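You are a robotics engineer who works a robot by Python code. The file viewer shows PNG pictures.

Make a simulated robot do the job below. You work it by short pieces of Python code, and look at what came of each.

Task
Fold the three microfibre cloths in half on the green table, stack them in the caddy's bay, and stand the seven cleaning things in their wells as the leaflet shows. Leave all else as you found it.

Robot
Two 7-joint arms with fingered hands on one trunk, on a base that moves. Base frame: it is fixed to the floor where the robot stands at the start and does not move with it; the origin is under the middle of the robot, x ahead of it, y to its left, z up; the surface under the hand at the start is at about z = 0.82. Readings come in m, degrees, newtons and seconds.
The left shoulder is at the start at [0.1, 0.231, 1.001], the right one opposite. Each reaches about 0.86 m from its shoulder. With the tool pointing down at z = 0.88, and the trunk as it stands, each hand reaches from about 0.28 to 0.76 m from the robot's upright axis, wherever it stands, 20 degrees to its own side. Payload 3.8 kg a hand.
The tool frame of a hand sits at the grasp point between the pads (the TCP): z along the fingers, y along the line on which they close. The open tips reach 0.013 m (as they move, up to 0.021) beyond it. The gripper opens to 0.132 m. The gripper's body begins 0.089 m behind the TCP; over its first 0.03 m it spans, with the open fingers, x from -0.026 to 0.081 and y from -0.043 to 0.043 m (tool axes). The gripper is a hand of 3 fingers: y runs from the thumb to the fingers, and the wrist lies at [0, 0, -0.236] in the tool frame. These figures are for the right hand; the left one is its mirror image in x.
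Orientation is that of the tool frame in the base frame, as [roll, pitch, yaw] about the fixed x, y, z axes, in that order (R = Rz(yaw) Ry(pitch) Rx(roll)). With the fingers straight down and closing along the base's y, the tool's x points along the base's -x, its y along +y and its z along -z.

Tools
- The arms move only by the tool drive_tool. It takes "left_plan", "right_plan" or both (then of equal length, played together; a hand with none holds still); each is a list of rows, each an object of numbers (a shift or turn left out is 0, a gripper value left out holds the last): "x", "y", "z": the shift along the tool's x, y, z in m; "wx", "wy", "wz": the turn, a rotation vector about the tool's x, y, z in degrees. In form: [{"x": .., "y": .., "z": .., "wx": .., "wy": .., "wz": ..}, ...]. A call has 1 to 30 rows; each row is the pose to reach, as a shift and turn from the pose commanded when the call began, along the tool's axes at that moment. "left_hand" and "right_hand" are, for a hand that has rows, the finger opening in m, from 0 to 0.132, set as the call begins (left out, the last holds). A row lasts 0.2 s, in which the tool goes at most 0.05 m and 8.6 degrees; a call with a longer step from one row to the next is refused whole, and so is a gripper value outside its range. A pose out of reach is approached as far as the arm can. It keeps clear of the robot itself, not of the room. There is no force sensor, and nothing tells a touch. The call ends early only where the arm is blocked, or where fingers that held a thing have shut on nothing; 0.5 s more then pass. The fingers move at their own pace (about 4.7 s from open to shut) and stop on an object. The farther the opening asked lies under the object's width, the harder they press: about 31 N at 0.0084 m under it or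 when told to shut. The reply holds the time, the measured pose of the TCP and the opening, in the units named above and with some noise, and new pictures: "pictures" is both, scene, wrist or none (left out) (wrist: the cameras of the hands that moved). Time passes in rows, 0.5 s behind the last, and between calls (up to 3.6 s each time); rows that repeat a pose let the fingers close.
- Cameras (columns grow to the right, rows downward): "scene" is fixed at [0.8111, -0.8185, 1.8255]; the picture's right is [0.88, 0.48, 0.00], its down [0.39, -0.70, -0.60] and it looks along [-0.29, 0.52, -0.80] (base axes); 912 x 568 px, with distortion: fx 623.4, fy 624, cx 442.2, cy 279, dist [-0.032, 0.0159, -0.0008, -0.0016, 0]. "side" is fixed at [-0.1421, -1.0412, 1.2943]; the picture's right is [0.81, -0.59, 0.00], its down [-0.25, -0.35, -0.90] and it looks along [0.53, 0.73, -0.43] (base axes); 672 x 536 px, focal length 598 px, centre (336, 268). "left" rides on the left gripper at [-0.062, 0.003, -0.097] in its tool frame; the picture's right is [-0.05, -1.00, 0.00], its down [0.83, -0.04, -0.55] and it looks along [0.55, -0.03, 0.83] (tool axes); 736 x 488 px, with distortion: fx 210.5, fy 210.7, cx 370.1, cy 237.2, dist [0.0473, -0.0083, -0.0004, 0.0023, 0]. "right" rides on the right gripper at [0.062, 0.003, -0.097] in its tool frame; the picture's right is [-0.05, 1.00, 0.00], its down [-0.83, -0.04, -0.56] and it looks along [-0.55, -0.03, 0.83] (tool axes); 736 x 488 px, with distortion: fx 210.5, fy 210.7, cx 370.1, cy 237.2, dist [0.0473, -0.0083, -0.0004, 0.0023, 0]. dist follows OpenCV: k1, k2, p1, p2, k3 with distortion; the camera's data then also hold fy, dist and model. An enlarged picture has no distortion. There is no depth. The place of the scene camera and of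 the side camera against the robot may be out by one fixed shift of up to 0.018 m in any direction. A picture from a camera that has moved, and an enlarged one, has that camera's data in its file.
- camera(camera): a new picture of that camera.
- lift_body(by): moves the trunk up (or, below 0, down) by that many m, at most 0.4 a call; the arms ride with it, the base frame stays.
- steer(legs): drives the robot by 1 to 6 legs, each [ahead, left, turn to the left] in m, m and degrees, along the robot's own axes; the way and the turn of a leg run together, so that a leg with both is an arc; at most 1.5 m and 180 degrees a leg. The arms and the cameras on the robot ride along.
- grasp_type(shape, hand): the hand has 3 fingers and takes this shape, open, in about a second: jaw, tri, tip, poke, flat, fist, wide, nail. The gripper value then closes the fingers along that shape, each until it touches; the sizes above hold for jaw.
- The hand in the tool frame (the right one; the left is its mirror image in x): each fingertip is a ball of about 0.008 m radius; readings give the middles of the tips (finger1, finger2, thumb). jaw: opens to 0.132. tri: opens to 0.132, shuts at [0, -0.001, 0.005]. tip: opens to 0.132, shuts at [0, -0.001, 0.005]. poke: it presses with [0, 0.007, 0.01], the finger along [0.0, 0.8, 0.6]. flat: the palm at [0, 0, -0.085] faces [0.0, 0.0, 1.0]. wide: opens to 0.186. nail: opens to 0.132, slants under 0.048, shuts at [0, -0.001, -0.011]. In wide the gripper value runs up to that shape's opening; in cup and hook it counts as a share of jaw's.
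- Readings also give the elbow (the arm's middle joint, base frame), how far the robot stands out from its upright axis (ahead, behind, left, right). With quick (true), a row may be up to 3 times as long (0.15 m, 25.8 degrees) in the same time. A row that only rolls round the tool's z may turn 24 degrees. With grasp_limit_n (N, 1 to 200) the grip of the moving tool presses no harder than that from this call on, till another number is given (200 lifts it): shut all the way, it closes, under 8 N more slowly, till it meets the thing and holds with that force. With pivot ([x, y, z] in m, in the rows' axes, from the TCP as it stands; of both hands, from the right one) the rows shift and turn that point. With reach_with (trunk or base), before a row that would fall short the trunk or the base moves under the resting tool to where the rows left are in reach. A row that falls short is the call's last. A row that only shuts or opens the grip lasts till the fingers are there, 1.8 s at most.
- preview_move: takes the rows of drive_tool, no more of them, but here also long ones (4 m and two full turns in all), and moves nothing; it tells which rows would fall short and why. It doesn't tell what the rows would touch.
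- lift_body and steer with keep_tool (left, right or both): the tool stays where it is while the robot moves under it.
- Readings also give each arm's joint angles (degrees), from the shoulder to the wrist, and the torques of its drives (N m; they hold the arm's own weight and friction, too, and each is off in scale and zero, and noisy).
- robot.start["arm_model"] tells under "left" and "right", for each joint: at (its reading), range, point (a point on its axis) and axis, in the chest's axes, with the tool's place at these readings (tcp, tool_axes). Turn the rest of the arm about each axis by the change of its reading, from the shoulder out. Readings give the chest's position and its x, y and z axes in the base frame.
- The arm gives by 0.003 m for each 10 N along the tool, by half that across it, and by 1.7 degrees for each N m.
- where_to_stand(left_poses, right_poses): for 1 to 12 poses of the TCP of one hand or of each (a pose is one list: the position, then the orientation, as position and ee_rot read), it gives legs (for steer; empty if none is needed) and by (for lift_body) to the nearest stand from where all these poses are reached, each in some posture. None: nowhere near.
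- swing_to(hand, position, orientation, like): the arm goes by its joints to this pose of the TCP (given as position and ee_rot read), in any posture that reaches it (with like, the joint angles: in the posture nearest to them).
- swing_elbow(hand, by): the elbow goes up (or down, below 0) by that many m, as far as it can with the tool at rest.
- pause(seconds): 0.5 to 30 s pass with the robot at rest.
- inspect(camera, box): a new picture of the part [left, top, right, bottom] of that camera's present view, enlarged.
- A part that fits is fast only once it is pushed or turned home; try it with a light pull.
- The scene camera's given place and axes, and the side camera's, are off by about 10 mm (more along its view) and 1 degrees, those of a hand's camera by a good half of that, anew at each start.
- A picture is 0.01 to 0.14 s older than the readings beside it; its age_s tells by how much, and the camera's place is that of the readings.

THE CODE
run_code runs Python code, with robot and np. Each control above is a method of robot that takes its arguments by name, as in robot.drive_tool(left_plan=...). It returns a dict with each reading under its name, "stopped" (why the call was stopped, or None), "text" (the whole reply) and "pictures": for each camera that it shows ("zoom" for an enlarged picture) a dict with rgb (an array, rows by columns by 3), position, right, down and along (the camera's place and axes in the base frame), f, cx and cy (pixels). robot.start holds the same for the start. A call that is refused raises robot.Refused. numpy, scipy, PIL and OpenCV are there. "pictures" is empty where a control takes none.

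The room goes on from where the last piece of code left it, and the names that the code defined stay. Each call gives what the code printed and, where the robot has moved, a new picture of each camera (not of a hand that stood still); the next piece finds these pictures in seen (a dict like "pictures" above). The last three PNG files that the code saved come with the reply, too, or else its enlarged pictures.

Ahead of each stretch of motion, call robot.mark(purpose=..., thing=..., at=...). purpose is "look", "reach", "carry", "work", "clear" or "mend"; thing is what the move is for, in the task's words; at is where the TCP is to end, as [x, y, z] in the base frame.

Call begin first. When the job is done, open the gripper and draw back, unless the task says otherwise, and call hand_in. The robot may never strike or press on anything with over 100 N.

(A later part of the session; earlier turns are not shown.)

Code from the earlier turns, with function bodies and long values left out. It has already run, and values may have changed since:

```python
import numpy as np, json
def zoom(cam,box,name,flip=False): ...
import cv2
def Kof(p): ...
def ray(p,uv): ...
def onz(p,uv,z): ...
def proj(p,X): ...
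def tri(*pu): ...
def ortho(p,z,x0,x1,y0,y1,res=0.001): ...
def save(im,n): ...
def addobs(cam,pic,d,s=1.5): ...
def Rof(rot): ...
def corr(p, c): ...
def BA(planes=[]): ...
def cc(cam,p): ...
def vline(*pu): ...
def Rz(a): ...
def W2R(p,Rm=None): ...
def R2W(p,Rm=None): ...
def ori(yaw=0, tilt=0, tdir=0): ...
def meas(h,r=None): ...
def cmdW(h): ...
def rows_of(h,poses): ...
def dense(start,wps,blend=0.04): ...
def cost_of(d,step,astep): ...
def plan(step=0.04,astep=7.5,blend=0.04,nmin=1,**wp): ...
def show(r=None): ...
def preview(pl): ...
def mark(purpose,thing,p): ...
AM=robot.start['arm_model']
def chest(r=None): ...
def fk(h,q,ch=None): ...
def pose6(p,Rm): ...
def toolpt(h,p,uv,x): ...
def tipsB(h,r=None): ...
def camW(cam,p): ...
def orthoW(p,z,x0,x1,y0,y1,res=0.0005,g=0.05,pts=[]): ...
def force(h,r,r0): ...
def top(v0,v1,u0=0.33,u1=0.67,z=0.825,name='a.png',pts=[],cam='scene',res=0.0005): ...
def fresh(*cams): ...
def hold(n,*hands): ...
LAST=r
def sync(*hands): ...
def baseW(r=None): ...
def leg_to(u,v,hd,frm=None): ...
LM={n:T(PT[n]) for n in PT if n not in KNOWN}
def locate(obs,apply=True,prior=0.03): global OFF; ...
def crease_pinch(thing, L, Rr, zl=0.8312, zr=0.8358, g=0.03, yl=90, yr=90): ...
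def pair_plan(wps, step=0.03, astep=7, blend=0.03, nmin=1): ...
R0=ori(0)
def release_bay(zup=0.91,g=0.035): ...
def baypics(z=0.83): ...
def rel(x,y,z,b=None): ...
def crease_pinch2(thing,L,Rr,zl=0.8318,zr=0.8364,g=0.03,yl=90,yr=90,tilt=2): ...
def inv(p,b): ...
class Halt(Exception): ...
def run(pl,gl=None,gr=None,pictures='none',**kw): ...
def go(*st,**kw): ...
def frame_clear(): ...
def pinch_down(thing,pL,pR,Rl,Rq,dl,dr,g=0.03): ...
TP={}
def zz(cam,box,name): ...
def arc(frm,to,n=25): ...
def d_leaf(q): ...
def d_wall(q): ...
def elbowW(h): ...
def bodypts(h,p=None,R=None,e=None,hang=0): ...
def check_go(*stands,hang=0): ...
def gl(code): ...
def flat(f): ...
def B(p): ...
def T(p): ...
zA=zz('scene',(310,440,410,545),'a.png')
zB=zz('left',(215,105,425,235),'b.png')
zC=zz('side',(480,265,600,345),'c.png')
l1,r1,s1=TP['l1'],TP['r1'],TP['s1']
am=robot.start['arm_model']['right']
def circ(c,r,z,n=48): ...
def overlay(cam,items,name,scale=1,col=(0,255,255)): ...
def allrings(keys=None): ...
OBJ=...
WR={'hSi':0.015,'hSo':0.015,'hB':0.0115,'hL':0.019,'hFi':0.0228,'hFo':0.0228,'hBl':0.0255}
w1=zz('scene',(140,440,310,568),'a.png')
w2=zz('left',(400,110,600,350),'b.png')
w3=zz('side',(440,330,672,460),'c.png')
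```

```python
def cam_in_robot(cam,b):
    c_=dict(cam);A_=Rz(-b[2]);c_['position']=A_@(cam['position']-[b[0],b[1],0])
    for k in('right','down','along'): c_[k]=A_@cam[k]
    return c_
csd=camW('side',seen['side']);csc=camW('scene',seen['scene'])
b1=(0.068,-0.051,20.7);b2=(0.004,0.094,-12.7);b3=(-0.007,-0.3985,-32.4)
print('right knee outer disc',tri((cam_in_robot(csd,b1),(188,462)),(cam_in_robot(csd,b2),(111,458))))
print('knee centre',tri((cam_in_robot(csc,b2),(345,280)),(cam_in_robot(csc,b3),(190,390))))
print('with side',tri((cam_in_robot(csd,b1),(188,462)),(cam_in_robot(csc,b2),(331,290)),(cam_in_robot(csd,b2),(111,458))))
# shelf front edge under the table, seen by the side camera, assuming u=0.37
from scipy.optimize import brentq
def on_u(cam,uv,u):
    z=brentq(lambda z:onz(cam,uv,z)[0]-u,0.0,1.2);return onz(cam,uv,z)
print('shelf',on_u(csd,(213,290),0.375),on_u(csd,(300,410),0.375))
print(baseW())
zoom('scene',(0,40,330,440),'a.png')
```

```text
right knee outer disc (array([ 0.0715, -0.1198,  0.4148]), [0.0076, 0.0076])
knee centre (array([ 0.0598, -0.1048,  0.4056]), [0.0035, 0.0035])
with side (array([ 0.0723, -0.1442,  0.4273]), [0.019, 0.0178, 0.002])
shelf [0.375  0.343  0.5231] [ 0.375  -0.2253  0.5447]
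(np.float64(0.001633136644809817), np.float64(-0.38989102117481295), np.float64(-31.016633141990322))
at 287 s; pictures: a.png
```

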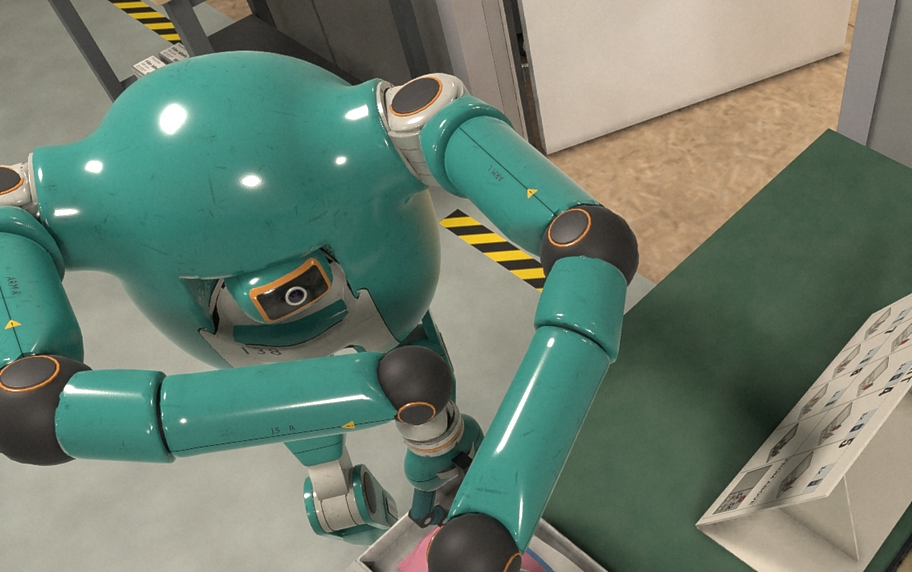

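```python
def shoulder(S,h='left'): return rel(0.046,0.231 if h=='left' else -0.231,1.144,b=S)
def azi(p,S): s_=shoulder(S);return np.degrees(np.arctan2(p[1]-s_[1],p[0]-s_[0]))
def asif(S,wps):
    b_=baseW();return [(rel(*inv(p,S)),Rz(b_[2]-S[2])@R_) for p,R_ in wps]
def sweep(S,obj,well,tilt,zg=0.90):
    c_=OBJ[obj]['c'];a1=azi(c_,S);w_=LM[well];a2=azi(w_,S);s_=shoulder(S)
    R1=ori(a1,tilt,a1);R2=ori(a2,tilt,a2)
    mid=[((0.59,s_[1]-0.2,0.99),ori(-35,tilt/2,-35)),((0.61,s_[1],0.99),ori(0,0,0)),((0.60,s_[1]+0.22,0.99),ori(35,tilt/2,35))]
    return mid+[((c_[0],c_[1],zg+0.1),R1),((c_[0],c_[1],zg),R1),((c_[0],c_[1],zg+0.1),R1)]+mid[::-1]+[((w_[0],w_[1],zg+0.1),R2),((w_[0],w_[1],zg),R2)]
for S in [(0.135,-0.20,-60),(0.15,-0.25,-45),(0.17,-0.29,-30)]:
    print(S,shoulder(S).round(3))
    for obj,well,tilt in [('blower','hBl',12),('flA','hFi',15),('brush','hB',28)]:
        wp=asif(S,sweep(S,obj,well,tilt))
        r=preview({'left':[(np.array(p,float),R_) for p,R_ in wp]})
        print('  ',obj,str(r['text'] if isinstance(r,dict) else r).split('left fingertips')[0][:500])
```

```text
(0.135, -0.2, -60) [ 0.358 -0.124  1.144]
   blower left hand would fall short: row 2, 3, 4, 5, 6, 7, 8, 9 (row 2: joint 2, 4 at its end (1 is at the shoulder); short by 0.091 m and 16.0 degrees; another posture of the arm reaches the last pose; with reach_with the robot looks for a place from which the rows are in reach)

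   flA left hand would fall short: row 2, 3, 4, 5, 6, 7, 8, 9, 10, 11 (row 2: joint 2, 4 at its end (1 is at the shoulder); short by 0.101 m and 18.0 degrees; another posture of the arm reaches the last pose; with reach_with the robot looks for a place from which the rows are in reach)

   brush left hand would fall short: row 2, 3, 4, 5, 6, 7, 8, 9, 10, 11 (row 2: joint 2, 4 at its end (1 is at the shoulder); short by 0.172 m and 32.0 degrees; the last pose is in reach with the trunk moved by -0.15 m; with reach_with the robot looks for a place from which the rows are in reach)

(0.15, -0.25, -45) [ 0.346 -0.119  1.144]
   blower left hand would fall short: row 3, 4, 5, 6, 7, 8, 10, 11 (row 3: joint 2, 4 at its end (1 is at the shoulder); short by 0.184 m and 29.0 degrees; another posture of the arm reaches the last pose; with reach_with the robot looks for a place from which the rows are in reach)

   flA left hand would fall short: row 3, 4, 5, 6, 7, 8, 10, 11 (row 3: joint 2, 4 at its end (1 is at the shoulder); short by 0.185 m and 30.0 degrees; the last pose is in reach with the trunk moved by -0.05 m; with reach_with the robot looks for a place from which the rows are in reach)

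   brush left hand would fall short: row 1, 2, 3, 4, 5, 6, 7, 8, 10, 11 (row 1: the arm would meet the other arm; short by 0.153 m and 14.0 degrees; the last pose is in reach with the trunk moved by 0.05 m; with reach_with the robot looks for a place from which the rows are in reach)

(0.17, -0.29, -30) [ 0.325 -0.113  1.144]
   blower left hand would fall short: row 1, 2, 3, 4, 5, 6, 7, 8, 9, 10, 11 (row 1: the arm would meet the other arm; short by 0.135 m and 19.0 degrees; another posture of the arm reaches the last pose; with reach_with the robot looks for a place from which the rows are in reach)

   flA left hand would fall short: row 1, 2, 3, 4, 5, 6, 7, 8, 9, 10, 11 (row 1: the arm would meet the other arm; short by 0.138 m and 20.0 degrees; the last pose is in reach with the trunk moved by 0.05 m; with reach_with the robot looks for a place from which the rows are in reach)

   brush left hand would fall short: row 1, 2, 3, 4, 5, 6, 7, 8, 9, 10, 11 (row 1: the arm would meet the other arm; short by 0.148 m and 22.0 degrees; the last pose is in reach with the trunk moved by 0.05 m; with reach_with the robot looks for a place from which the rows are in reach)
at 287 s; pictures: scene, side
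```

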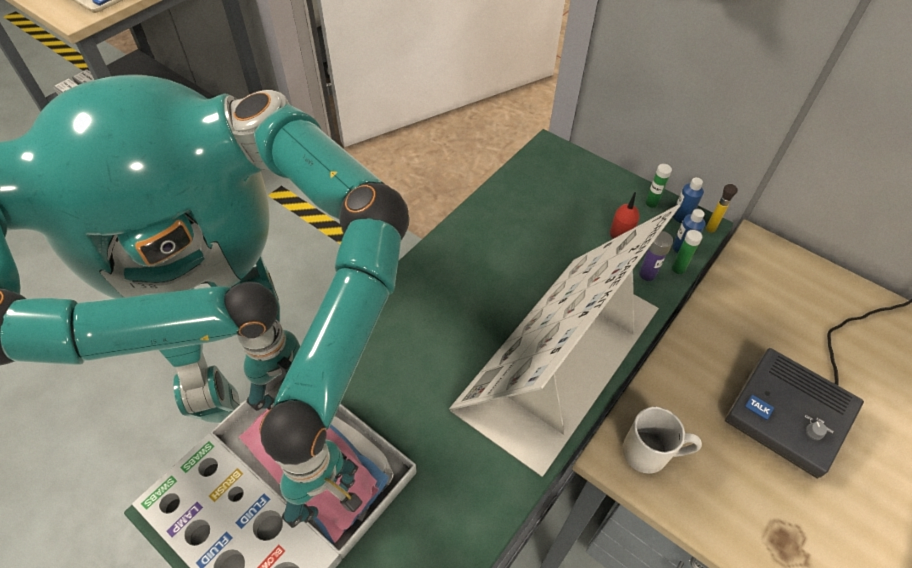

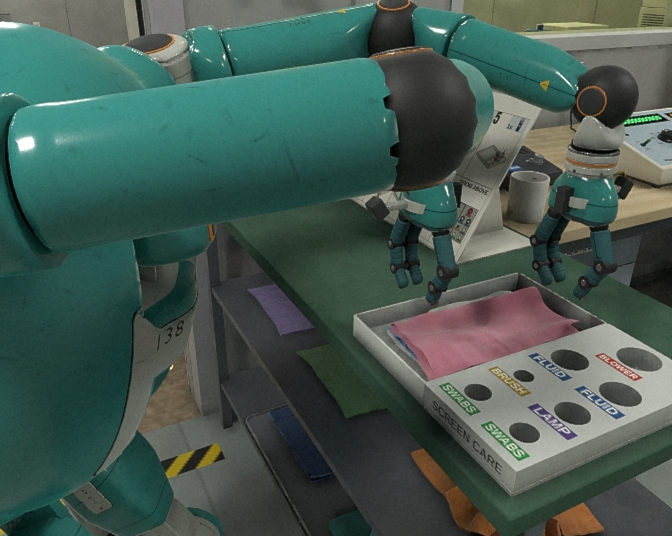

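```python
SP=(0.158,-0.131,-20);SQ=(0.09,-0.33,-55)
CL=np.array([0.38,0.22,1.0]);CR=np.array([0.33,-0.27,1.0])
# trunk outline from the side camera (picture taken at stand b1)
c1=cam_in_robot(csd,b1)
for uv in [(182,170),(172,260),(140,320),(212,470)]:
    d_=ray(c1,uv); d_=d_[1] if isinstance(d_,tuple) else d_
    o_=c1['position'];t_=-(o_[:2]@d_[:2])/(d_[:2]@d_[:2]);print(uv,(o_+t_*d_).round(3))
def pv(S,wps,pre=()):
    b_=baseW();wl=list(pre)+asif(S,wps)
    r=preview({'left':[(np.array(p,float),R_) for p,R_ in wl],'right':[(rel(*CR),ori(b_[2]+40))]*len(wl)})
    print('  ',str(r['text'] if isinstance(r,dict) else r).split('left fingertips')[0][:400].strip())
b_=baseW()
pre=[(rel(*CL),ori(b_[2]+20))]
PY={'blower':0,'flB':0,'flA':0,'lamp':90,'brush':0,'swB':20,'swA':0}
for k,o in OBJ.items():
    c_=o['c'];R_=ori(PY[k]);S=SP if k!='brush' else (0.168,-0.07,-20)
    print(k);pv(S,[((0.60,0.10,1.0),R_),((c_[0],c_[1],1.0),R_),((c_[0],c_[1],0.88),R_),((c_[0],c_[1],1.0),R_),((0.60,0.10,1.0),R_),(rel(*CL,b=S),ori(S[2]+20))],pre)
for k in WR:
    w_=LM[k];print(k);pv(SQ,[((w_[0],w_[1],1.0),ori(-45)),((w_[0],w_[1],0.88),ori(-45))],pre)
```

```text
(182, 170) [ 0.142 -0.092  0.986]
(172, 260) [ 0.117 -0.07   0.825]
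(140, 320) [ 0.062 -0.032  0.712]
(212, 470) [ 0.14  -0.09   0.334]
blower
   every row is in reach
lamp
   every row is in reach
swB
   every row is in reach
flB
   every row is in reach
brush
   every row is in reach
swA
   every row is in reach
flA
   every row is in reach
hSi
   every row is in reach
hSo
   every row is in reach
hB
   every row is in reach
hL
   every row is in reach
hFi
   every row is in reach
hFo
   every row is in reach
hBl
   every row is in reach
at 287 s; pictures: scene, side
```

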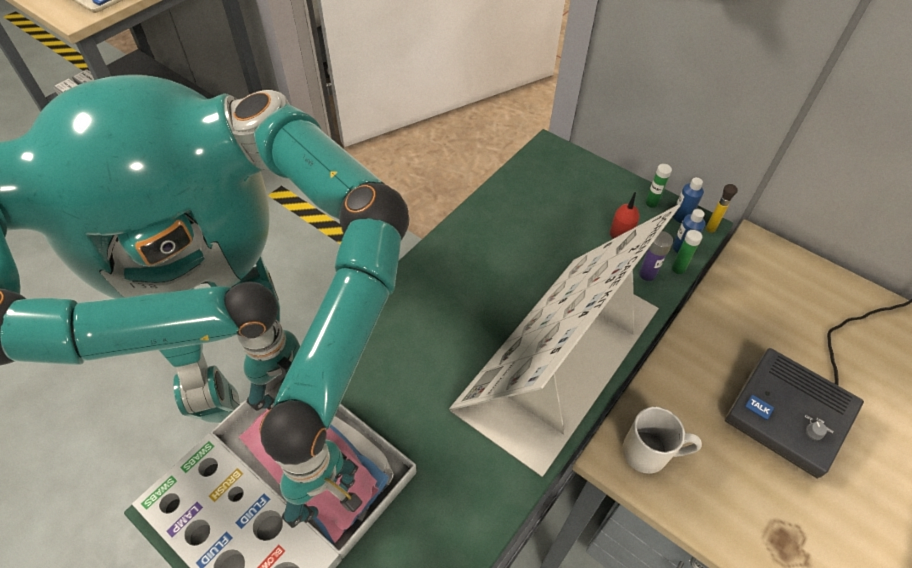

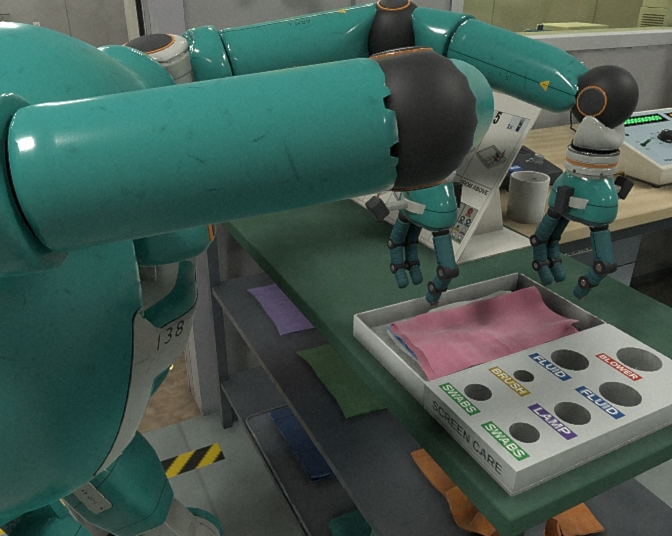

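```python
b_=baseW()
mark('clear','pink cloth',rel(*CL))
cl,cr=cmdW('left'),cmdW('right')
run(plan(left=[(cl[0]+[-0.03,0.02,0.06],R0),(rel(*CL),ori(b_[2]+20))],right=[(cr[0]+[-0.04,-0.04,0.07],R0),(rel(*CR),ori(b_[2]+40))],step=0.045,blend=0.05),gl=0.074)
show()
zoom('scene',(130,330,440,568),'a.png')
c=check_go(SP)
if c>0.03:
    mark('reach','blower',(0.674,0.246,0.99))
    go(SP);show()
```

```text
t 290.8 stopped None base [-0.0708, -0.3808, -42.5] chest [-0.0524, -0.396, 1.134]
left p [ 0.4407 -0.3973  1.001 ] err [ 0.0399 -0.1722  1.    ] rot err [-0.2  0.  -0. ] gap 0.0736 elbow [ 0.456 -0.1    1.27 ]
   q [126.0, 84.9, -92.3, 128.6, -69.6, 81.5, -2.9] tq [10.17, 0.56, 6.43, -2.25, -0.04, 0.06, 0.0] tips [[-0.0127, 0.0459, 0.005], [0.0119, 0.0442, 0.0045], [0.0002, -0.0462, 0.0037]]
right p [ 0.1449 -0.7918  0.9996] err [-0.4046 -0.4805 -0.4   ] rot err [-0.1 -0.2 -0. ] gap 0.0343 elbow [-0.122 -0.928  1.244]
   q [111.7, 99.1, -76.1, 138.1, 110.6, -86.4, -66.4] tq [9.11, 0.15, 7.7, -1.26, 0.08, -0.06, 0.49] tips [[0.012, 0.0255, 0.0049], [-0.0114, 0.0258, 0.0047], [-0.0005, -0.0269, 0.0043]]
{'leaf': (0.106, 'left cam', [0.16, -0.13, -20.0]), 'wall': (0.209, 'left elbow', [0.16, -0.13, -20.0])} base umax 0.158
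legs [[0.0297, 0.3015, 11.02]] stopped None base [  0.1649  -0.1291 -20.1166]
t 294.2 stopped None base [0.1411, -0.1577, -31.6] chest [0.1572, -0.1707, 1.1338]
left p [ 0.593  -0.0555  1.001 ] err [0. 0. 0.] rot err [0. 0. 0.] gap 0.0736 elbow [0.551 0.24  1.27 ]
   q [126.0, 84.9, -92.3, 128.6, -69.6, 81.5, -2.9] tq [10.76, 0.63, 6.11, -1.57, -0.03, 0.12, 0.05] tips [[-0.0127, 0.0459, 0.005], [0.0119, 0.0442, 0.0045], [0.0002, -0.0462, 0.0037]]
right p [ 0.3778 -0.4986  0.9995] err [0. 0. 0.] rot err [0. 0. 0.] gap 0.0343 elbow [ 0.143 -0.683  1.244]
   q [111.8, 99.1, -76.1, 138.1, 110.6, -86.4, -66.4] tq [8.35, 1.23, 7.53, -1.27, 0.07, 0.06, 0.33] tips [[0.012, 0.0255, 0.0049], [-0.0114, 0.0258, 0.0047], [-0.0005, -0.0269, 0.0043]]
at 294 s; pictures: scene, right, left, side, a.png
```

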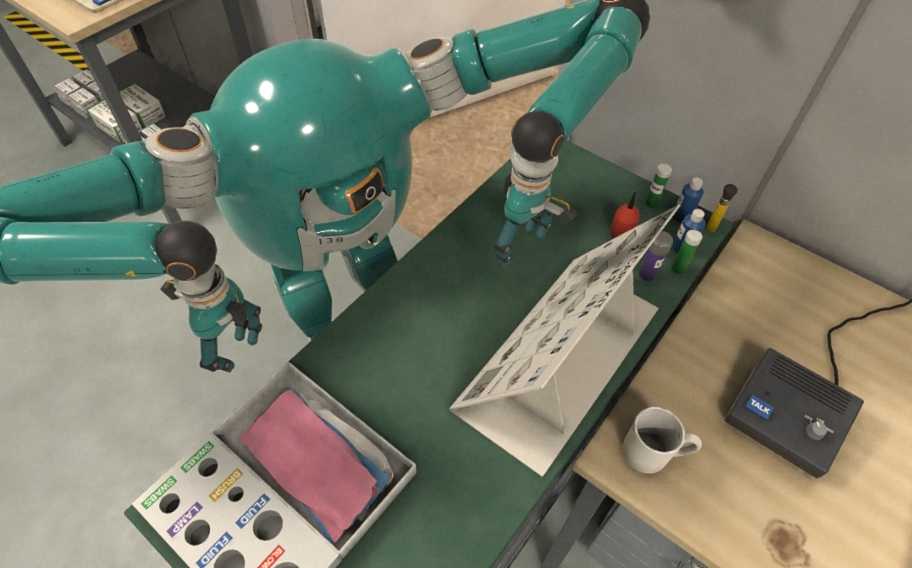

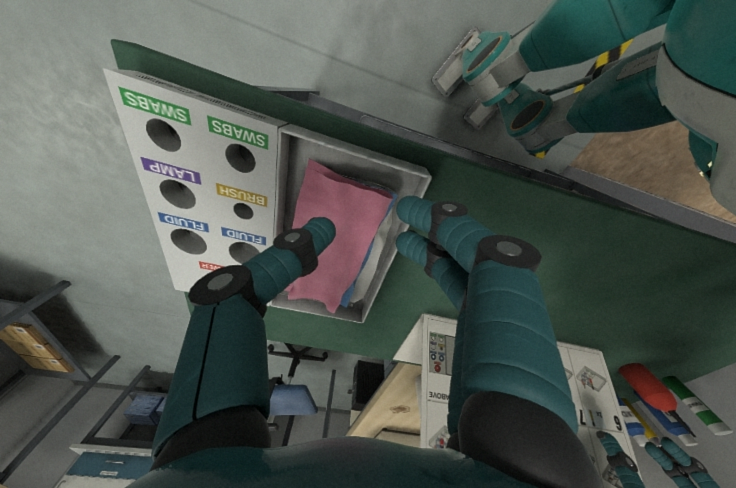

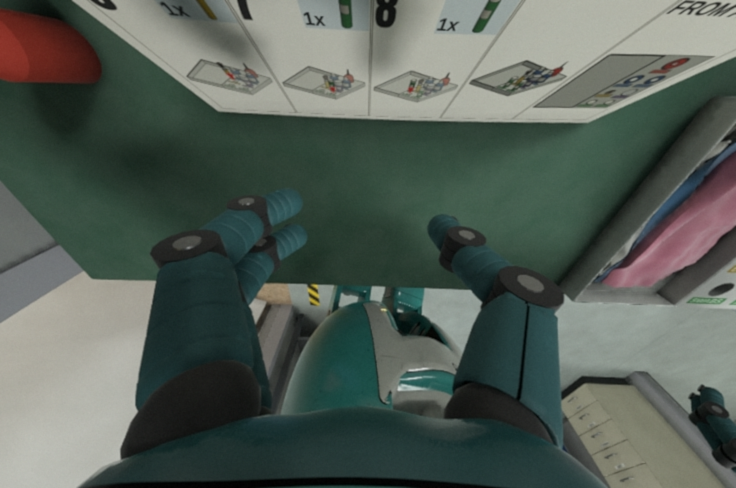

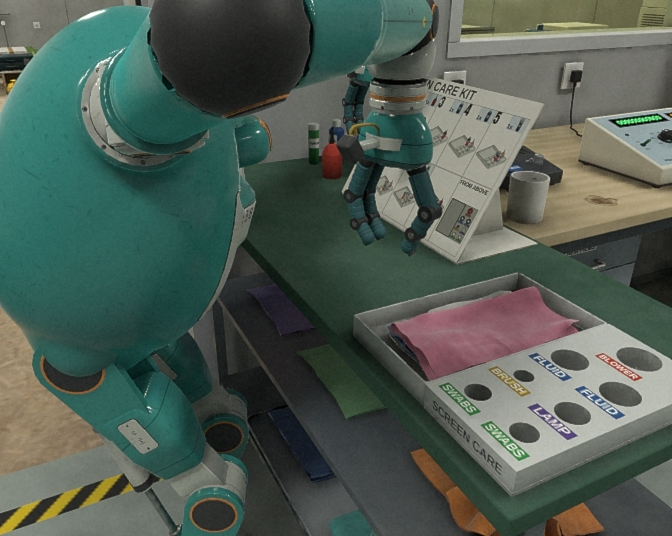

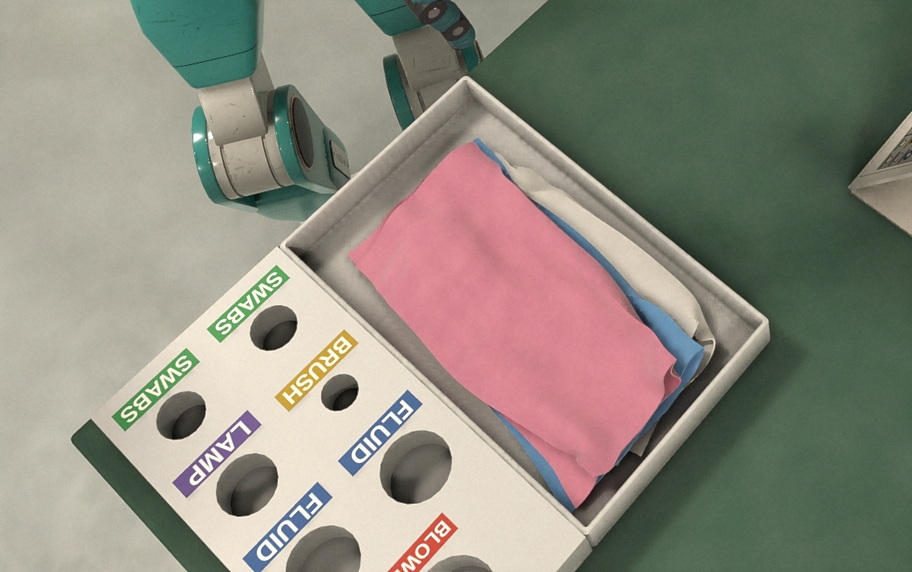

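```python
from scipy.optimize import least_squares
from scipy.ndimage import map_coordinates, gaussian_filter
def dark_centres(cam,keys,z=0.856):
    """centres of dark wells found in a rectified view, returned as pixels"""
    out={}
    for k in keys:
        r=WR[k]+0.016;n=int(2*r/0.0004);g=np.linspace(-r,r,n)
        U_,V_=np.meshgrid(LM[k][0]+g,LM[k][1]+g,indexing='ij')
        uv=proj(cam,np.stack([U_.ravel(),V_.ravel(),np.full(U_.size,z)],1))
        H_,W_=cam['rgb'].shape[:2]
        if uv.min()<0 or uv[:,0].max()>W_-1 or uv[:,1].max()>H_-1: continue
        im=np.stack([map_coordinates(cam['rgb'][...,i].astype(float),[uv[:,1],uv[:,0]],order=1) for i in range(3)],1).reshape(n,n,3)
        gr=gaussian_filter(im.mean(2),1.5)
        gy,gx=np.gradient(gr);best=None
        a=np.linspace(0,2*np.pi,72,endpoint=False);rp=WR[k]/(g[1]-g[0]);m=int(0.014/0.0004)
        ii,jj=np.meshgrid(np.arange(-m,m+1),np.arange(-m,m+1),indexing='ij');sc=np.zeros(ii.shape)
        for t in a:
            y=(n-1)/2+ii+rp*np.cos(t);x=(n-1)/2+jj+rp*np.sin(t)
            v=map_coordinates(gy,[y,x],order=1)*np.cos(t)+map_coordinates(gx,[y,x],order=1)*np.sin(t)
            sc+=np.sqrt(np.clip(v,0,None))
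        sc=gaussian_filter(sc,1.0);i,j=np.unravel_index(sc.argmax(),sc.shape)
        c_=np.array([LM[k][0]+ii[i,j]*(g[1]-g[0]),LM[k][1]+jj[i,j]*(g[1]-g[0]),z])
        out[k]=tuple(proj(cam,c_)[0]);print(k,'off mm',((c_-LM[k])*1000).round(1)[:2],'score',round(sc.max()/72,2))
    return out
WR.update({'hSi':0.0153,'hSo':0.0153,'hB':0.0119,'hL':0.0192,'hFi':0.0228,'hFo':0.0228,'hBl':0.0258})
fresh('left','right')
dc=dark_centres(camW('right',seen['right']),['hSi','hSo','hB','hL','hFo'])
locate([('right',seen['right'],dc)])
def elbow_pred(p,R_,S=None,sw=20,h='left'):
    S=S or baseW();s_=shoulder(S,h);w=np.array(p)-0.236*R_[:,2];d=np.linalg.norm(w-s_);n=(w-s_)/d
    a=(0.343**2-0.299**2+d*d)/(2*d);r=np.sqrt(max(0.343**2-a*a,0))
    o=np.cross([0,0,1],n);o/=np.linalg.norm(o);up=np.cross(n,o);o=o if h=='left' else -o
    return s_+a*n+r*(np.cos(np.radians(sw))*o+np.sin(np.radians(sw))*up),d
print('elbow model',elbow_pred(*meas('left'))[0].round(3),elbowW('left').round(3))
def check_pl(pl,S=None,hang=0):
    res={};dmin=9;dmax=0
    for p,R_ in pl['left']:
        e_,d=elbow_pred(p,R_,S);dmin=min(dmin,d);dmax=max(dmax,d)
        for n,q,r in bodypts('left',np.array(p),R_,e_,hang):
            for k,f in (('leaf',d_leaf),('wall',d_wall)):
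                x=f(q)-r
                if k not in res or x<res[k][0]: res[k]=(round(float(x),3),n)
    print(res,'reach',round(dmin,3),round(dmax,3),'rows',len(pl['left']));return min(v[0] for v in res.values())
c_=OBJ['blower']['c']
pl=plan(left=[((0.625,0.15,1.0),ori(0)),((c_[0],c_[1],0.985),ori(0))],step=0.045,blend=0.06)
if check_pl(pl)>0.025:
    run(pl);show()
    print('elbow model',elbow_pred(*meas('left'))[0].round(3),elbowW('left').round(3))
    h1=zz('left',(200,30,620,300),'a.png');overlay(h1,allrings(),'a.png',1.5)
```

```text
hSi off mm [-1.6 -1.2] score 3.97
hSo off mm [-1.2  0.4] score 4.33
hB off mm [-2.4 -1.2] score 4.08
hL off mm [-2.4  0.4] score 3.72
hFo off mm [-3.6  0. ] score 3.4
corr mm,deg [ 2.0894 -0.5889 -0.0394] OFF [ 0.0033  0.0024 -1.8228] res [0.3 0.5 0.3 0.3 0.4]
elbow model [0.553 0.237 1.29 ] [0.553 0.24  1.27 ]
{'leaf': (0.075, 'cam'), 'wall': (0.054, 'elbow')} reach 0.334 0.429 rows 9
t 296.9 stopped None base [0.1413, -0.1574, -31.6] chest [0.1577, -0.17, 1.1336]
left p [0.6733 0.2459 0.985 ] err [-0.3088  0.1906  0.    ] rot err [0.2 0.1 0. ] gap 0.0736 elbow [0.401 0.366 1.228]
   q [116.5, 121.2, -98.5, 108.0, -76.1, 87.6, -60.5] tq [4.35, -1.21, 7.37, -0.98, -0.06, 0.01, -0.01] tips [[-0.0127, 0.0459, 0.005], [0.0113, 0.0451, 0.0047], [0.0002, -0.0462, 0.0037]]
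right p [ 0.3804 -0.4978  0.9994] err [ 0.2321  0.8638 -0.1   ] rot err [0. 0. 0.] gap 0.0343 elbow [ 0.145 -0.683  1.243]
   q [111.8, 99.1, -76.0, 138.1, 110.6, -86.4, -66.4] tq [8.64, 0.7, 7.59, -0.97, 0.03, 0.03, 0.39] tips [[0.012, 0.0255, 0.0049], [-0.0114, 0.0258, 0.0047], [-0.0005, -0.0269, 0.0043]]
elbow model [0.406 0.37  1.268] [0.401 0.366 1.228]
at 297 s; pictures: scene, left, side, a.png
```

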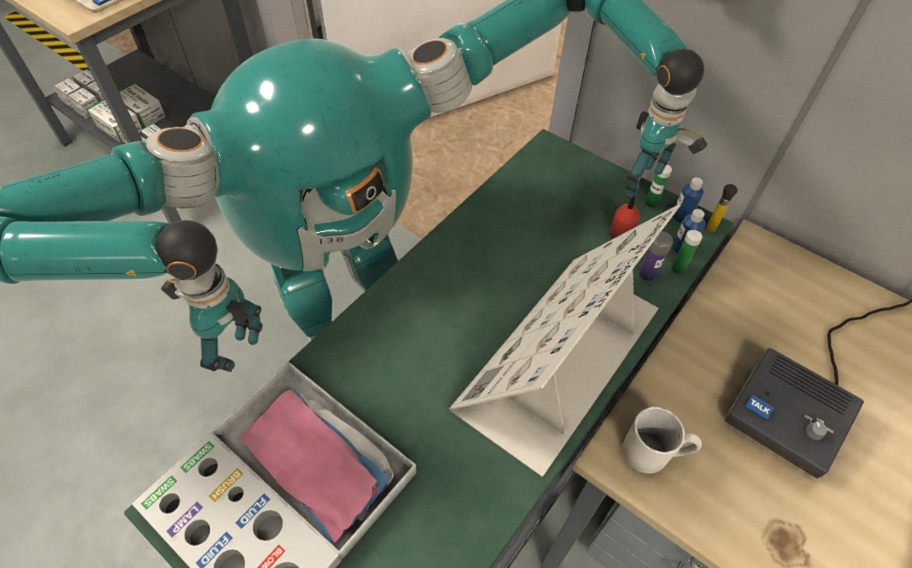

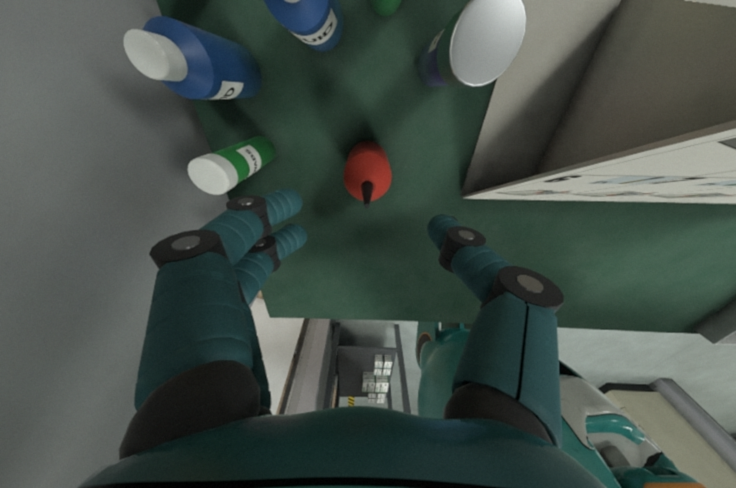

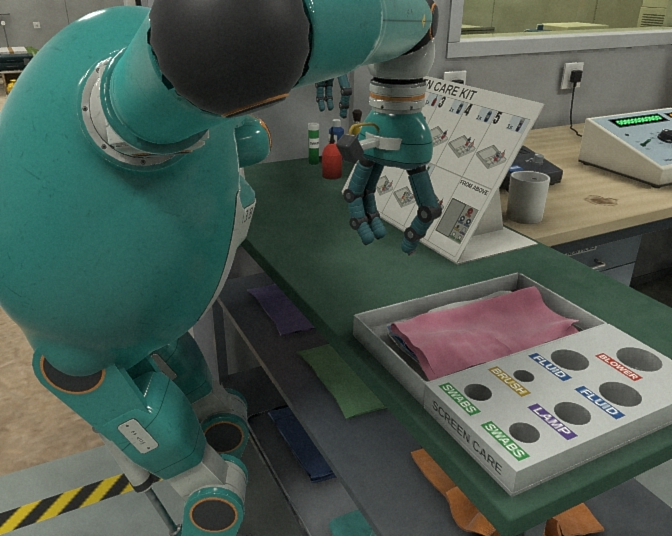

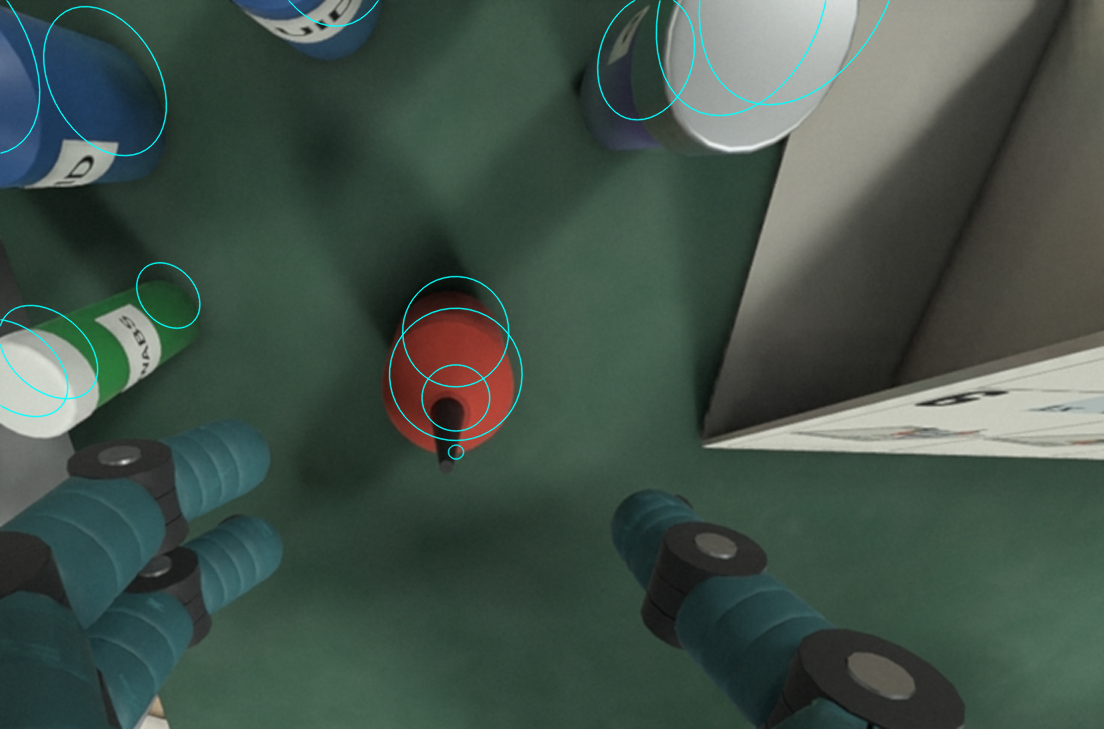

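```python
from scipy.optimize import minimize
def model_pts(campos,specs):
    """specs: ('top',c,r,z) full circle | ('near',c,r,z) half facing camera | ('far',..) | ('side',c,r,z0,z1); returns points and tangents"""
    P_=[];Tn=[]
    for s_ in specs:
        kind,c,r=s_[:3];dv=campos[:2]-np.array(c[:2]);D_=np.linalg.norm(dv);a0=np.arctan2(dv[1],dv[0]);half=np.arccos(min(r/D_,1)) if D_>r else 0
        if kind=='side':
            if half==0: continue
            for sg in(-1,1):
                a=a0+sg*half
                for z in np.linspace(s_[3],s_[4],10): P_.append([c[0]+r*np.cos(a),c[1]+r*np.sin(a),z]);Tn.append([0,0,1])
            continue
        aa={'top':np.linspace(0,2*np.pi,40,endpoint=False),'near':a0+np.linspace(-half,half,20),'far':a0+np.linspace(half,2*np.pi-half,24)}[kind]
        if kind=='near' and half==0: continue
        for a in aa: P_.append([c[0]+r*np.cos(a),c[1]+r*np.sin(a),s_[3]]);Tn.append([-np.sin(a),np.cos(a),0])
    return np.array(P_),np.array(Tn,float)
def scorer(cam,specs,sig):
    im=np.stack([gaussian_filter(np.sqrt(cam['rgb'][...,i].astype(float)),sig) for i in range(3)],2)
    gy,gx=np.gradient(im,axis=(0,1));H_,W_=im.shape[:2]
    P_,Tn=model_pts(cam['position'],specs)
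    uv=proj(cam,P_);ok=(uv[:,0]>12)&(uv[:,0]<W_-12)&(uv[:,1]>12)&(uv[:,1]<H_-12)&((P_-cam['position'])@cam['along']>0.02)
    P_,Tn=P_[ok],Tn[ok];t=proj(cam,P_+1e-4*Tn)-proj(cam,P_);t/=np.linalg.norm(t,axis=1)[:,None];nrm=np.stack([-t[:,1],t[:,0]],1)
    def sc(Q):
        uv=proj(cam,Q);co=[uv[:,1],uv[:,0]]
        g=sum((map_coordinates(gx[...,i],co,order=1)*nrm[:,0]+map_coordinates(gy[...,i],co,order=1)*nrm[:,1])**2 for i in range(3))
        return (g**0.25).sum()
    return P_,sc
def fit_shift(views,rng=0.01,dz=True,z0=0.0,x0=(0,0)):
    """shift of the model (m) that fits the pictures; views=[(cam,specs)]"""
    S2=[scorer(c,s_,3.0) for c,s_ in views];f2=lambda d:-sum(sc(P_+d) for P_,sc in S2)
    g=np.arange(-rng,rng+1e-9,0.001)
    best=min(((f2(np.array([x0[0]+a,x0[1]+b,z0])),x0[0]+a,x0[1]+b) for a in g for b in g))
    d=np.array([best[1],best[2],z0])
    for sg in(2.5,1.2):
        S1=[scorer(c,s_,sg) for c,s_ in views]
        n=3 if dz else 2
        f1=lambda x:-sum(sc(P_+np.r_[x,d[n:]]) for P_,sc in S1)
        r=minimize(f1,d[:n],method='Nelder-Mead',options=dict(initial_simplex=np.vstack([d[:n],d[:n]+np.eye(n)*0.0007]),xatol=2e-5,fatol=1e-3));d=np.r_[r.x,d[n:]]
    return d
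def specs_of(k,c=None,dz=0):
    c=OBJ[k]['c'] if c is None else c;z=lambda a:a+dz
    if k=='blower': return [('near',c,0.0235,z(0.822)),('far',c,0.0235,z(0.884)),('side',c,0.0235,z(0.83),z(0.88)),('top',c,0.0016,z(0.946))]
    if k=='lamp': return [('top',c,0.0192,z(0.932)),('near',c,0.0168,z(0.822)),('side',c,0.0168,z(0.826),z(0.87))]
    if k[:2]=='sw': return [('far',c,0.0137,z(0.925)),('near',c,0.0138,z(0.91)),('near',c,0.013,z(0.822)),('side',c,0.013,z(0.826),z(0.9))]
    if k[:2]=='fl': return [('far',c,0.0105,z(0.926)),('near',c,0.0208,z(0.822)),('side',c,0.0208,z(0.826),z(0.895))]
    if k=='brush': return [('near',c,0.0095,z(0.822)),('side',c,0.0095,z(0.826),z(0.895))]
def show_fit(cam,specs,d,name,scale=1.5):
    im=cv2.resize(np.ascontiguousarray(cam['rgb']),None,fx=scale,fy=scale,interpolation=cv2.INTER_CUBIC)
    P_,_=model_pts(cam['position']-d,specs);P_=P_+d;P_=P_[(P_-cam['position'])@cam['along']>0.02]
    for uv in (proj(cam,P_)+0.5)*scale-0.5:
        if abs(uv).max()<5000: cv2.circle(im,tuple(np.round(uv*16).astype(int).tolist()),20,(255,255,0),-1,cv2.LINE_AA,4)
    if name: save(im,name)
    return im
hv=zz('left',(100,0,560,260),'a.png')
allsp=sum([specs_of(k) for k in('blower','lamp','swA','flA','flB')],[])
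d_all=fit_shift([(hv,allsp)]);print('all',(d_all*1000).round(1))
for k in('blower','lamp','swA','flA'):
    print(k,(fit_shift([(hv,specs_of(k))],0.003,x0=d_all[:2],z0=d_all[2],dz=False)*1000).round(1))
hb=zz('left',(300,120,440,220),'b.png')
d_b=fit_shift([(hb,specs_of('blower'))],0.003,x0=d_all[:2],z0=d_all[2]);print('blower zoom',(d_b*1000).round(1))
show_fit(hv,allsp,d_all,'a.png');show_fit(hb,specs_of('blower'),d_b,'b.png',1)
# fingertips check
hf=zz('left',(220,160,500,290),'c.png');p,R_=meas('left')
im=np.ascontiguousarray(hf['rgb']).copy()
for t in LAST['left_fingertips']:
    X=p+R_@t;uv=proj(hf,X)[0];rr=hf['f']*0.008/((X-hf['position'])@hf['along'])
    cv2.circle(im,(int(uv[0]),int(uv[1])),int(rr),(255,255,0),1,cv2.LINE_AA)
save(im,'c.png')
```

```text
all [-8.1  3.7 -2.8]
blower [-5.9  2.5 -2.8]
lamp [-8.7  3.9 -2.8]
swA [-7.7  3.7 -2.8]
flA [-7.6  4.1 -2.8]
blower zoom [-4.2  2.4  0.4]
at 297 s; pictures: a.png, b.png, c.png
```

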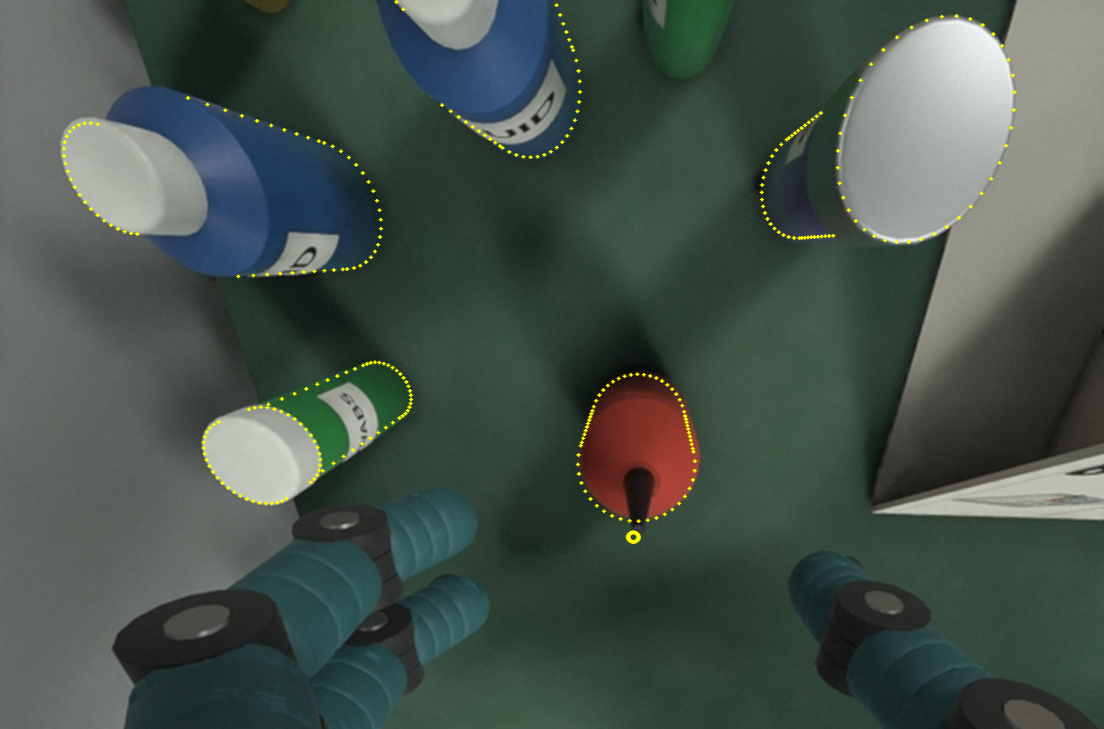

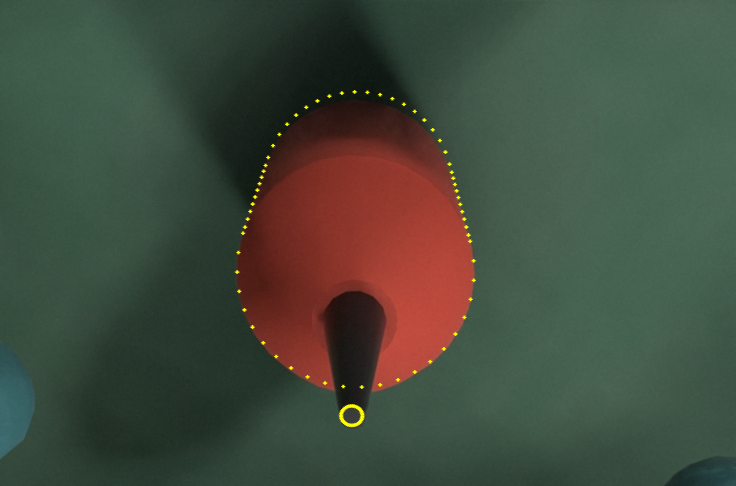

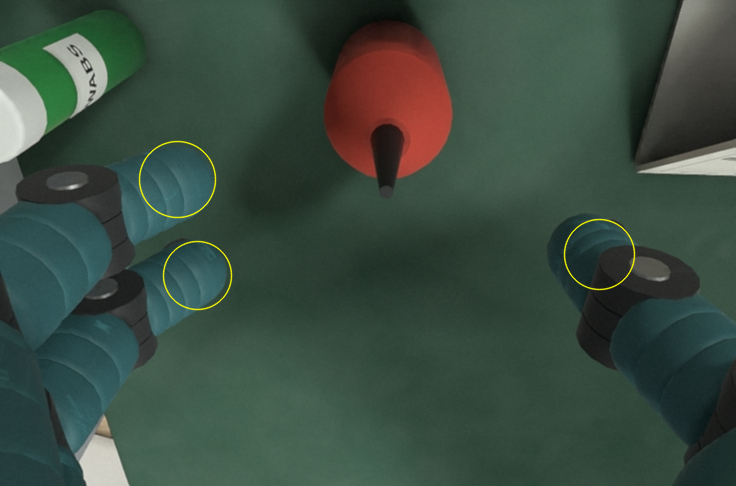

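```python
def yoff(r): return 0.0018+((r+0.008)-np.sqrt((r+0.008)**2-0.012**2))/2
GR={}
def pick(name,c,zg,r,yaw,gap,lim=10):
    R_=ori(yaw);p=np.array([c[0],c[1],zg])-yoff(r)*R_[:,1]
    mark('reach',name,p);z0=cmdW('left')[0][2]
    run(plan(left=[(p+[0,0,min(z0-zg-0.005,max(0.04,0.962-zg))],R_),(p,R_)],step=0.025,blend=0.01),gl=gap)
    e=meas('left')[0]-p;print('at grasp, err mm',(e*1000).round(1))
    if abs(e[2])>0.002: raise Halt('touched on the way down')
    mark('work',name,p)
    run({'left':[(p,R_)]},gl=0,grasp_limit_n=lim)
    print('gap',LAST['left_finger_gap'],'tips',LAST['left_fingertips'])
    return p,R_
p,R_=pick('blower',(0.6678,0.2482),0.876,0.0235,0,0.063)
show()
hb=zz('left',(230,90,510,330),'a.png');zoom('scene',(590,160,700,260),'b.png');zoom('side',(290,95,380,190),'c.png')
```

```text
at grasp, err mm [-0.4  0.3 -0.5]
gap 0.0426 tips [[-0.0121, 0.0289, 0.005], [0.0119, 0.0299, 0.0039], [-0.0001, -0.0292, 0.0042]]
t 300.3 stopped None base [0.1413, -0.1574, -31.6] chest [0.1577, -0.17, 1.1336]
left p [0.6672 0.2455 0.8755] err [-0.6457  0.2436 -0.5   ] rot err [ 0.2  0.1 -0.2] gap 0.0426 elbow [0.417 0.361 1.227]
   q [105.4, 117.6, -108.2, 110.9, -80.5, 66.3, -59.1] tq [5.0, 1.73, 6.78, -0.53, -0.06, 0.03, 0.01] tips [[-0.0121, 0.0289, 0.005], [0.0119, 0.0299, 0.0039], [-0.0001, -0.0292, 0.0042]]
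right p [ 0.3804 -0.4978  0.9994] err [ 0.2321  0.8638 -0.1   ] rot err [0. 0. 0.] gap 0.0343 elbow [ 0.145 -0.683  1.243]
   q [111.8, 99.1, -76.0, 138.1, 110.6, -86.4, -66.4] tq [8.7, 0.96, 7.41, -1.1, 0.07, -0.06, 0.4] tips [[0.012, 0.0255, 0.0049], [-0.0114, 0.0258, 0.0047], [-0.0005, -0.0269, 0.0043]]
at 300 s; pictures: scene, left, side, a.png, b.png, c.png
```

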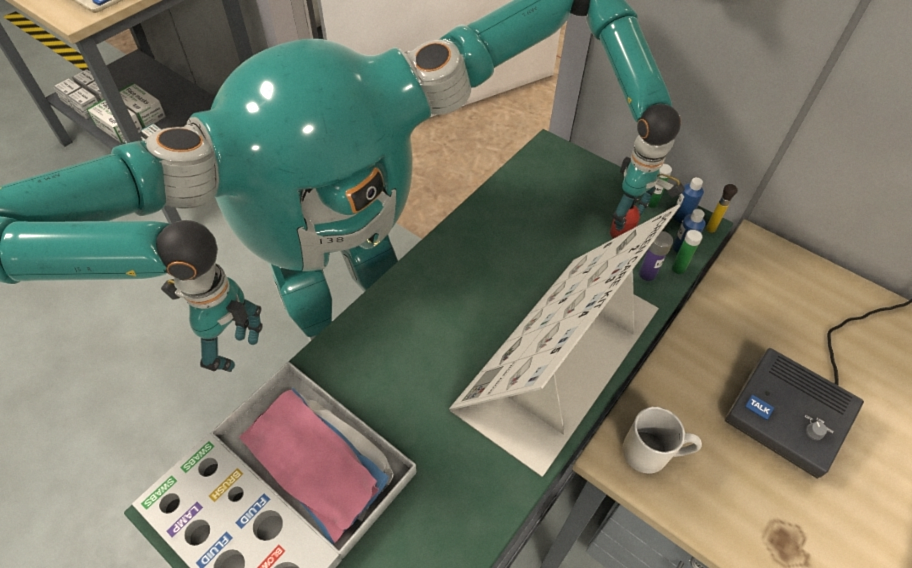

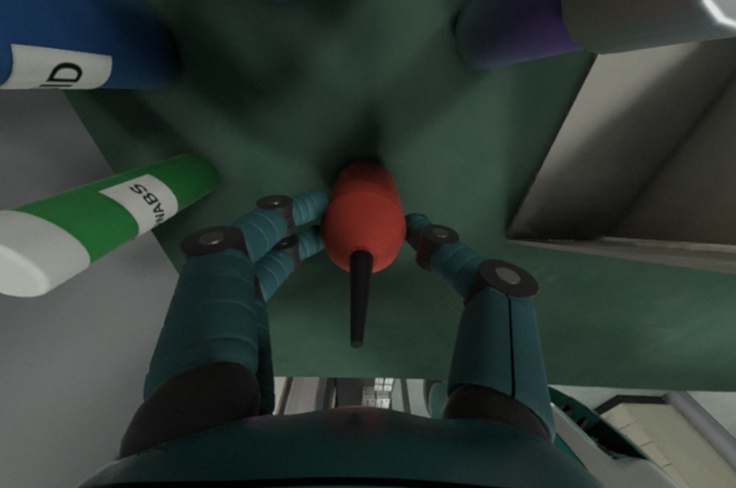

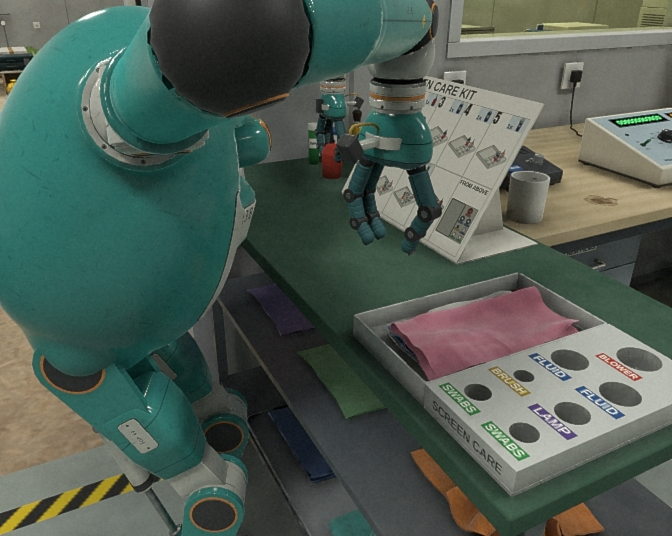

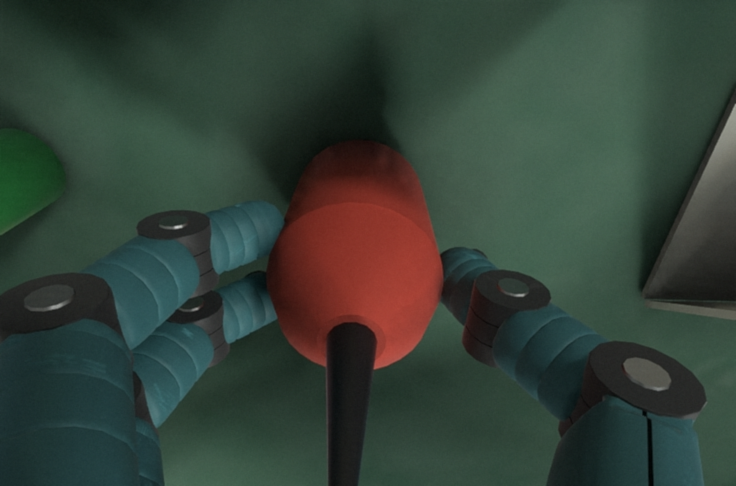

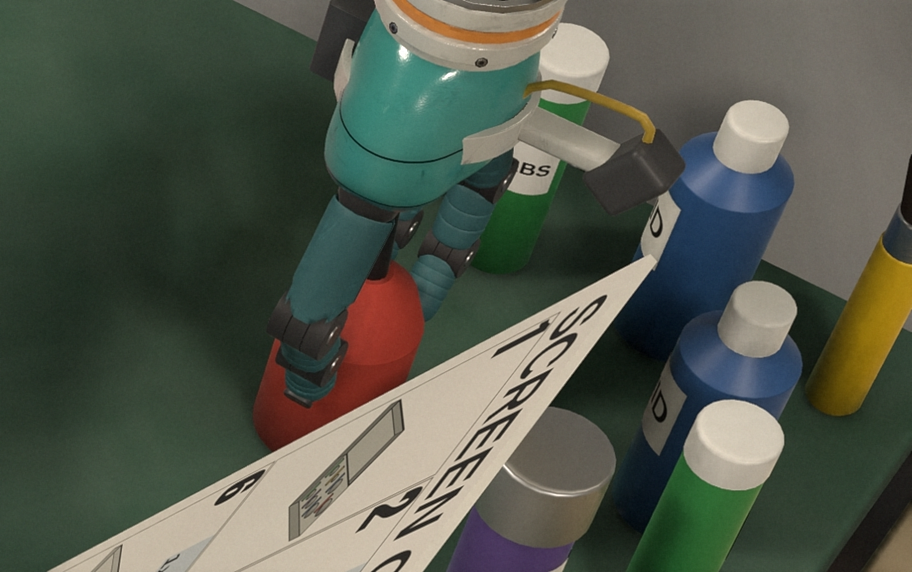

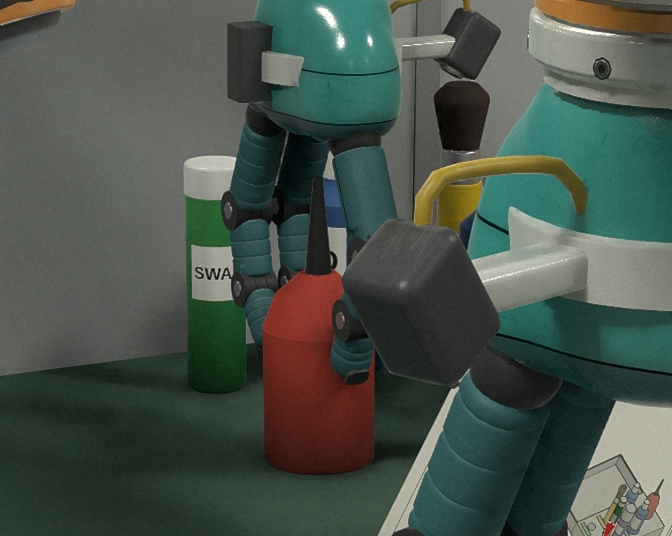

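```python
GR['blower']=meas('left')[0][2]
def to_carry(name,via,hang,zl=0.05):
    p,R_=cmdW('left');b_=baseW();Rc=ori(b_[2]+20)
    wp=[(p+[0,0,0.012],R_),(p+[0,0,zl],R_)]+via+[(rel(*CL),Rc)]
    pl=plan(left=wp,step=0.042,blend=0.035)
    if check_pl(pl,hang=hang)<0.012: raise Halt('path too near')
    run(pl);print('gap',LAST['left_finger_gap'])
def drive(S,hang=0):
    if check_go(S,hang=hang)<0.025: raise Halt('drive too near')
    go(S)
mark('carry','blower',(0.638,-0.668,0.88))
to_carry('blower',[((0.615,0.16,0.995),ori(0))],0.055)
drive(SQ,0.055);show()
fresh('left','right')
```

```text
{'leaf': (0.054, 'load'), 'wall': (0.044, 'elbow')} reach 0.331 0.416 rows 12
gap 0.0426
{'leaf': (0.066, 'left load', [0.17, -0.15, -22.99]), 'wall': (0.209, 'left elbow', [0.17, -0.13, -20.08])} base umax 0.167
legs [[0.0623, -0.2097, -34.92]] stopped None base [  0.0829  -0.3326 -55.2772]
t 306.0 stopped None base [0.018, -0.3401, -66.8] chest [0.0289, -0.3606, 1.134]
left p [ 0.4848 -0.5182  0.9998] err [0. 0. 0.] rot err [0. 0. 0.] gap 0.0426 elbow [ 0.616 -0.251  1.268]
   q [125.6, 85.1, -92.2, 128.0, -69.9, 81.6, -3.6] tq [10.12, 1.35, 6.33, -1.63, -0.02, -0.08, -0.06] tips [[-0.0121, 0.0289, 0.005], [0.0119, 0.0299, 0.0039], [-0.0001, -0.0292, 0.0042]]
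right p [ 0.0504 -0.7571  0.9997] err [0. 0. 0.] rot err [0. 0. 0.] gap 0.0343 elbow [-0.249 -0.774  1.243]
   q [111.8, 99.1, -76.0, 138.1, 110.6, -86.4, -66.4] tq [9.03, 0.26, 7.45, -1.17, 0.05, -0.15, 0.42] tips [[0.012, 0.0255, 0.0049], [-0.0114, 0.0258, 0.0047], [-0.0005, -0.0269, 0.0043]]
at 306 s; pictures: scene, right, left, side
```

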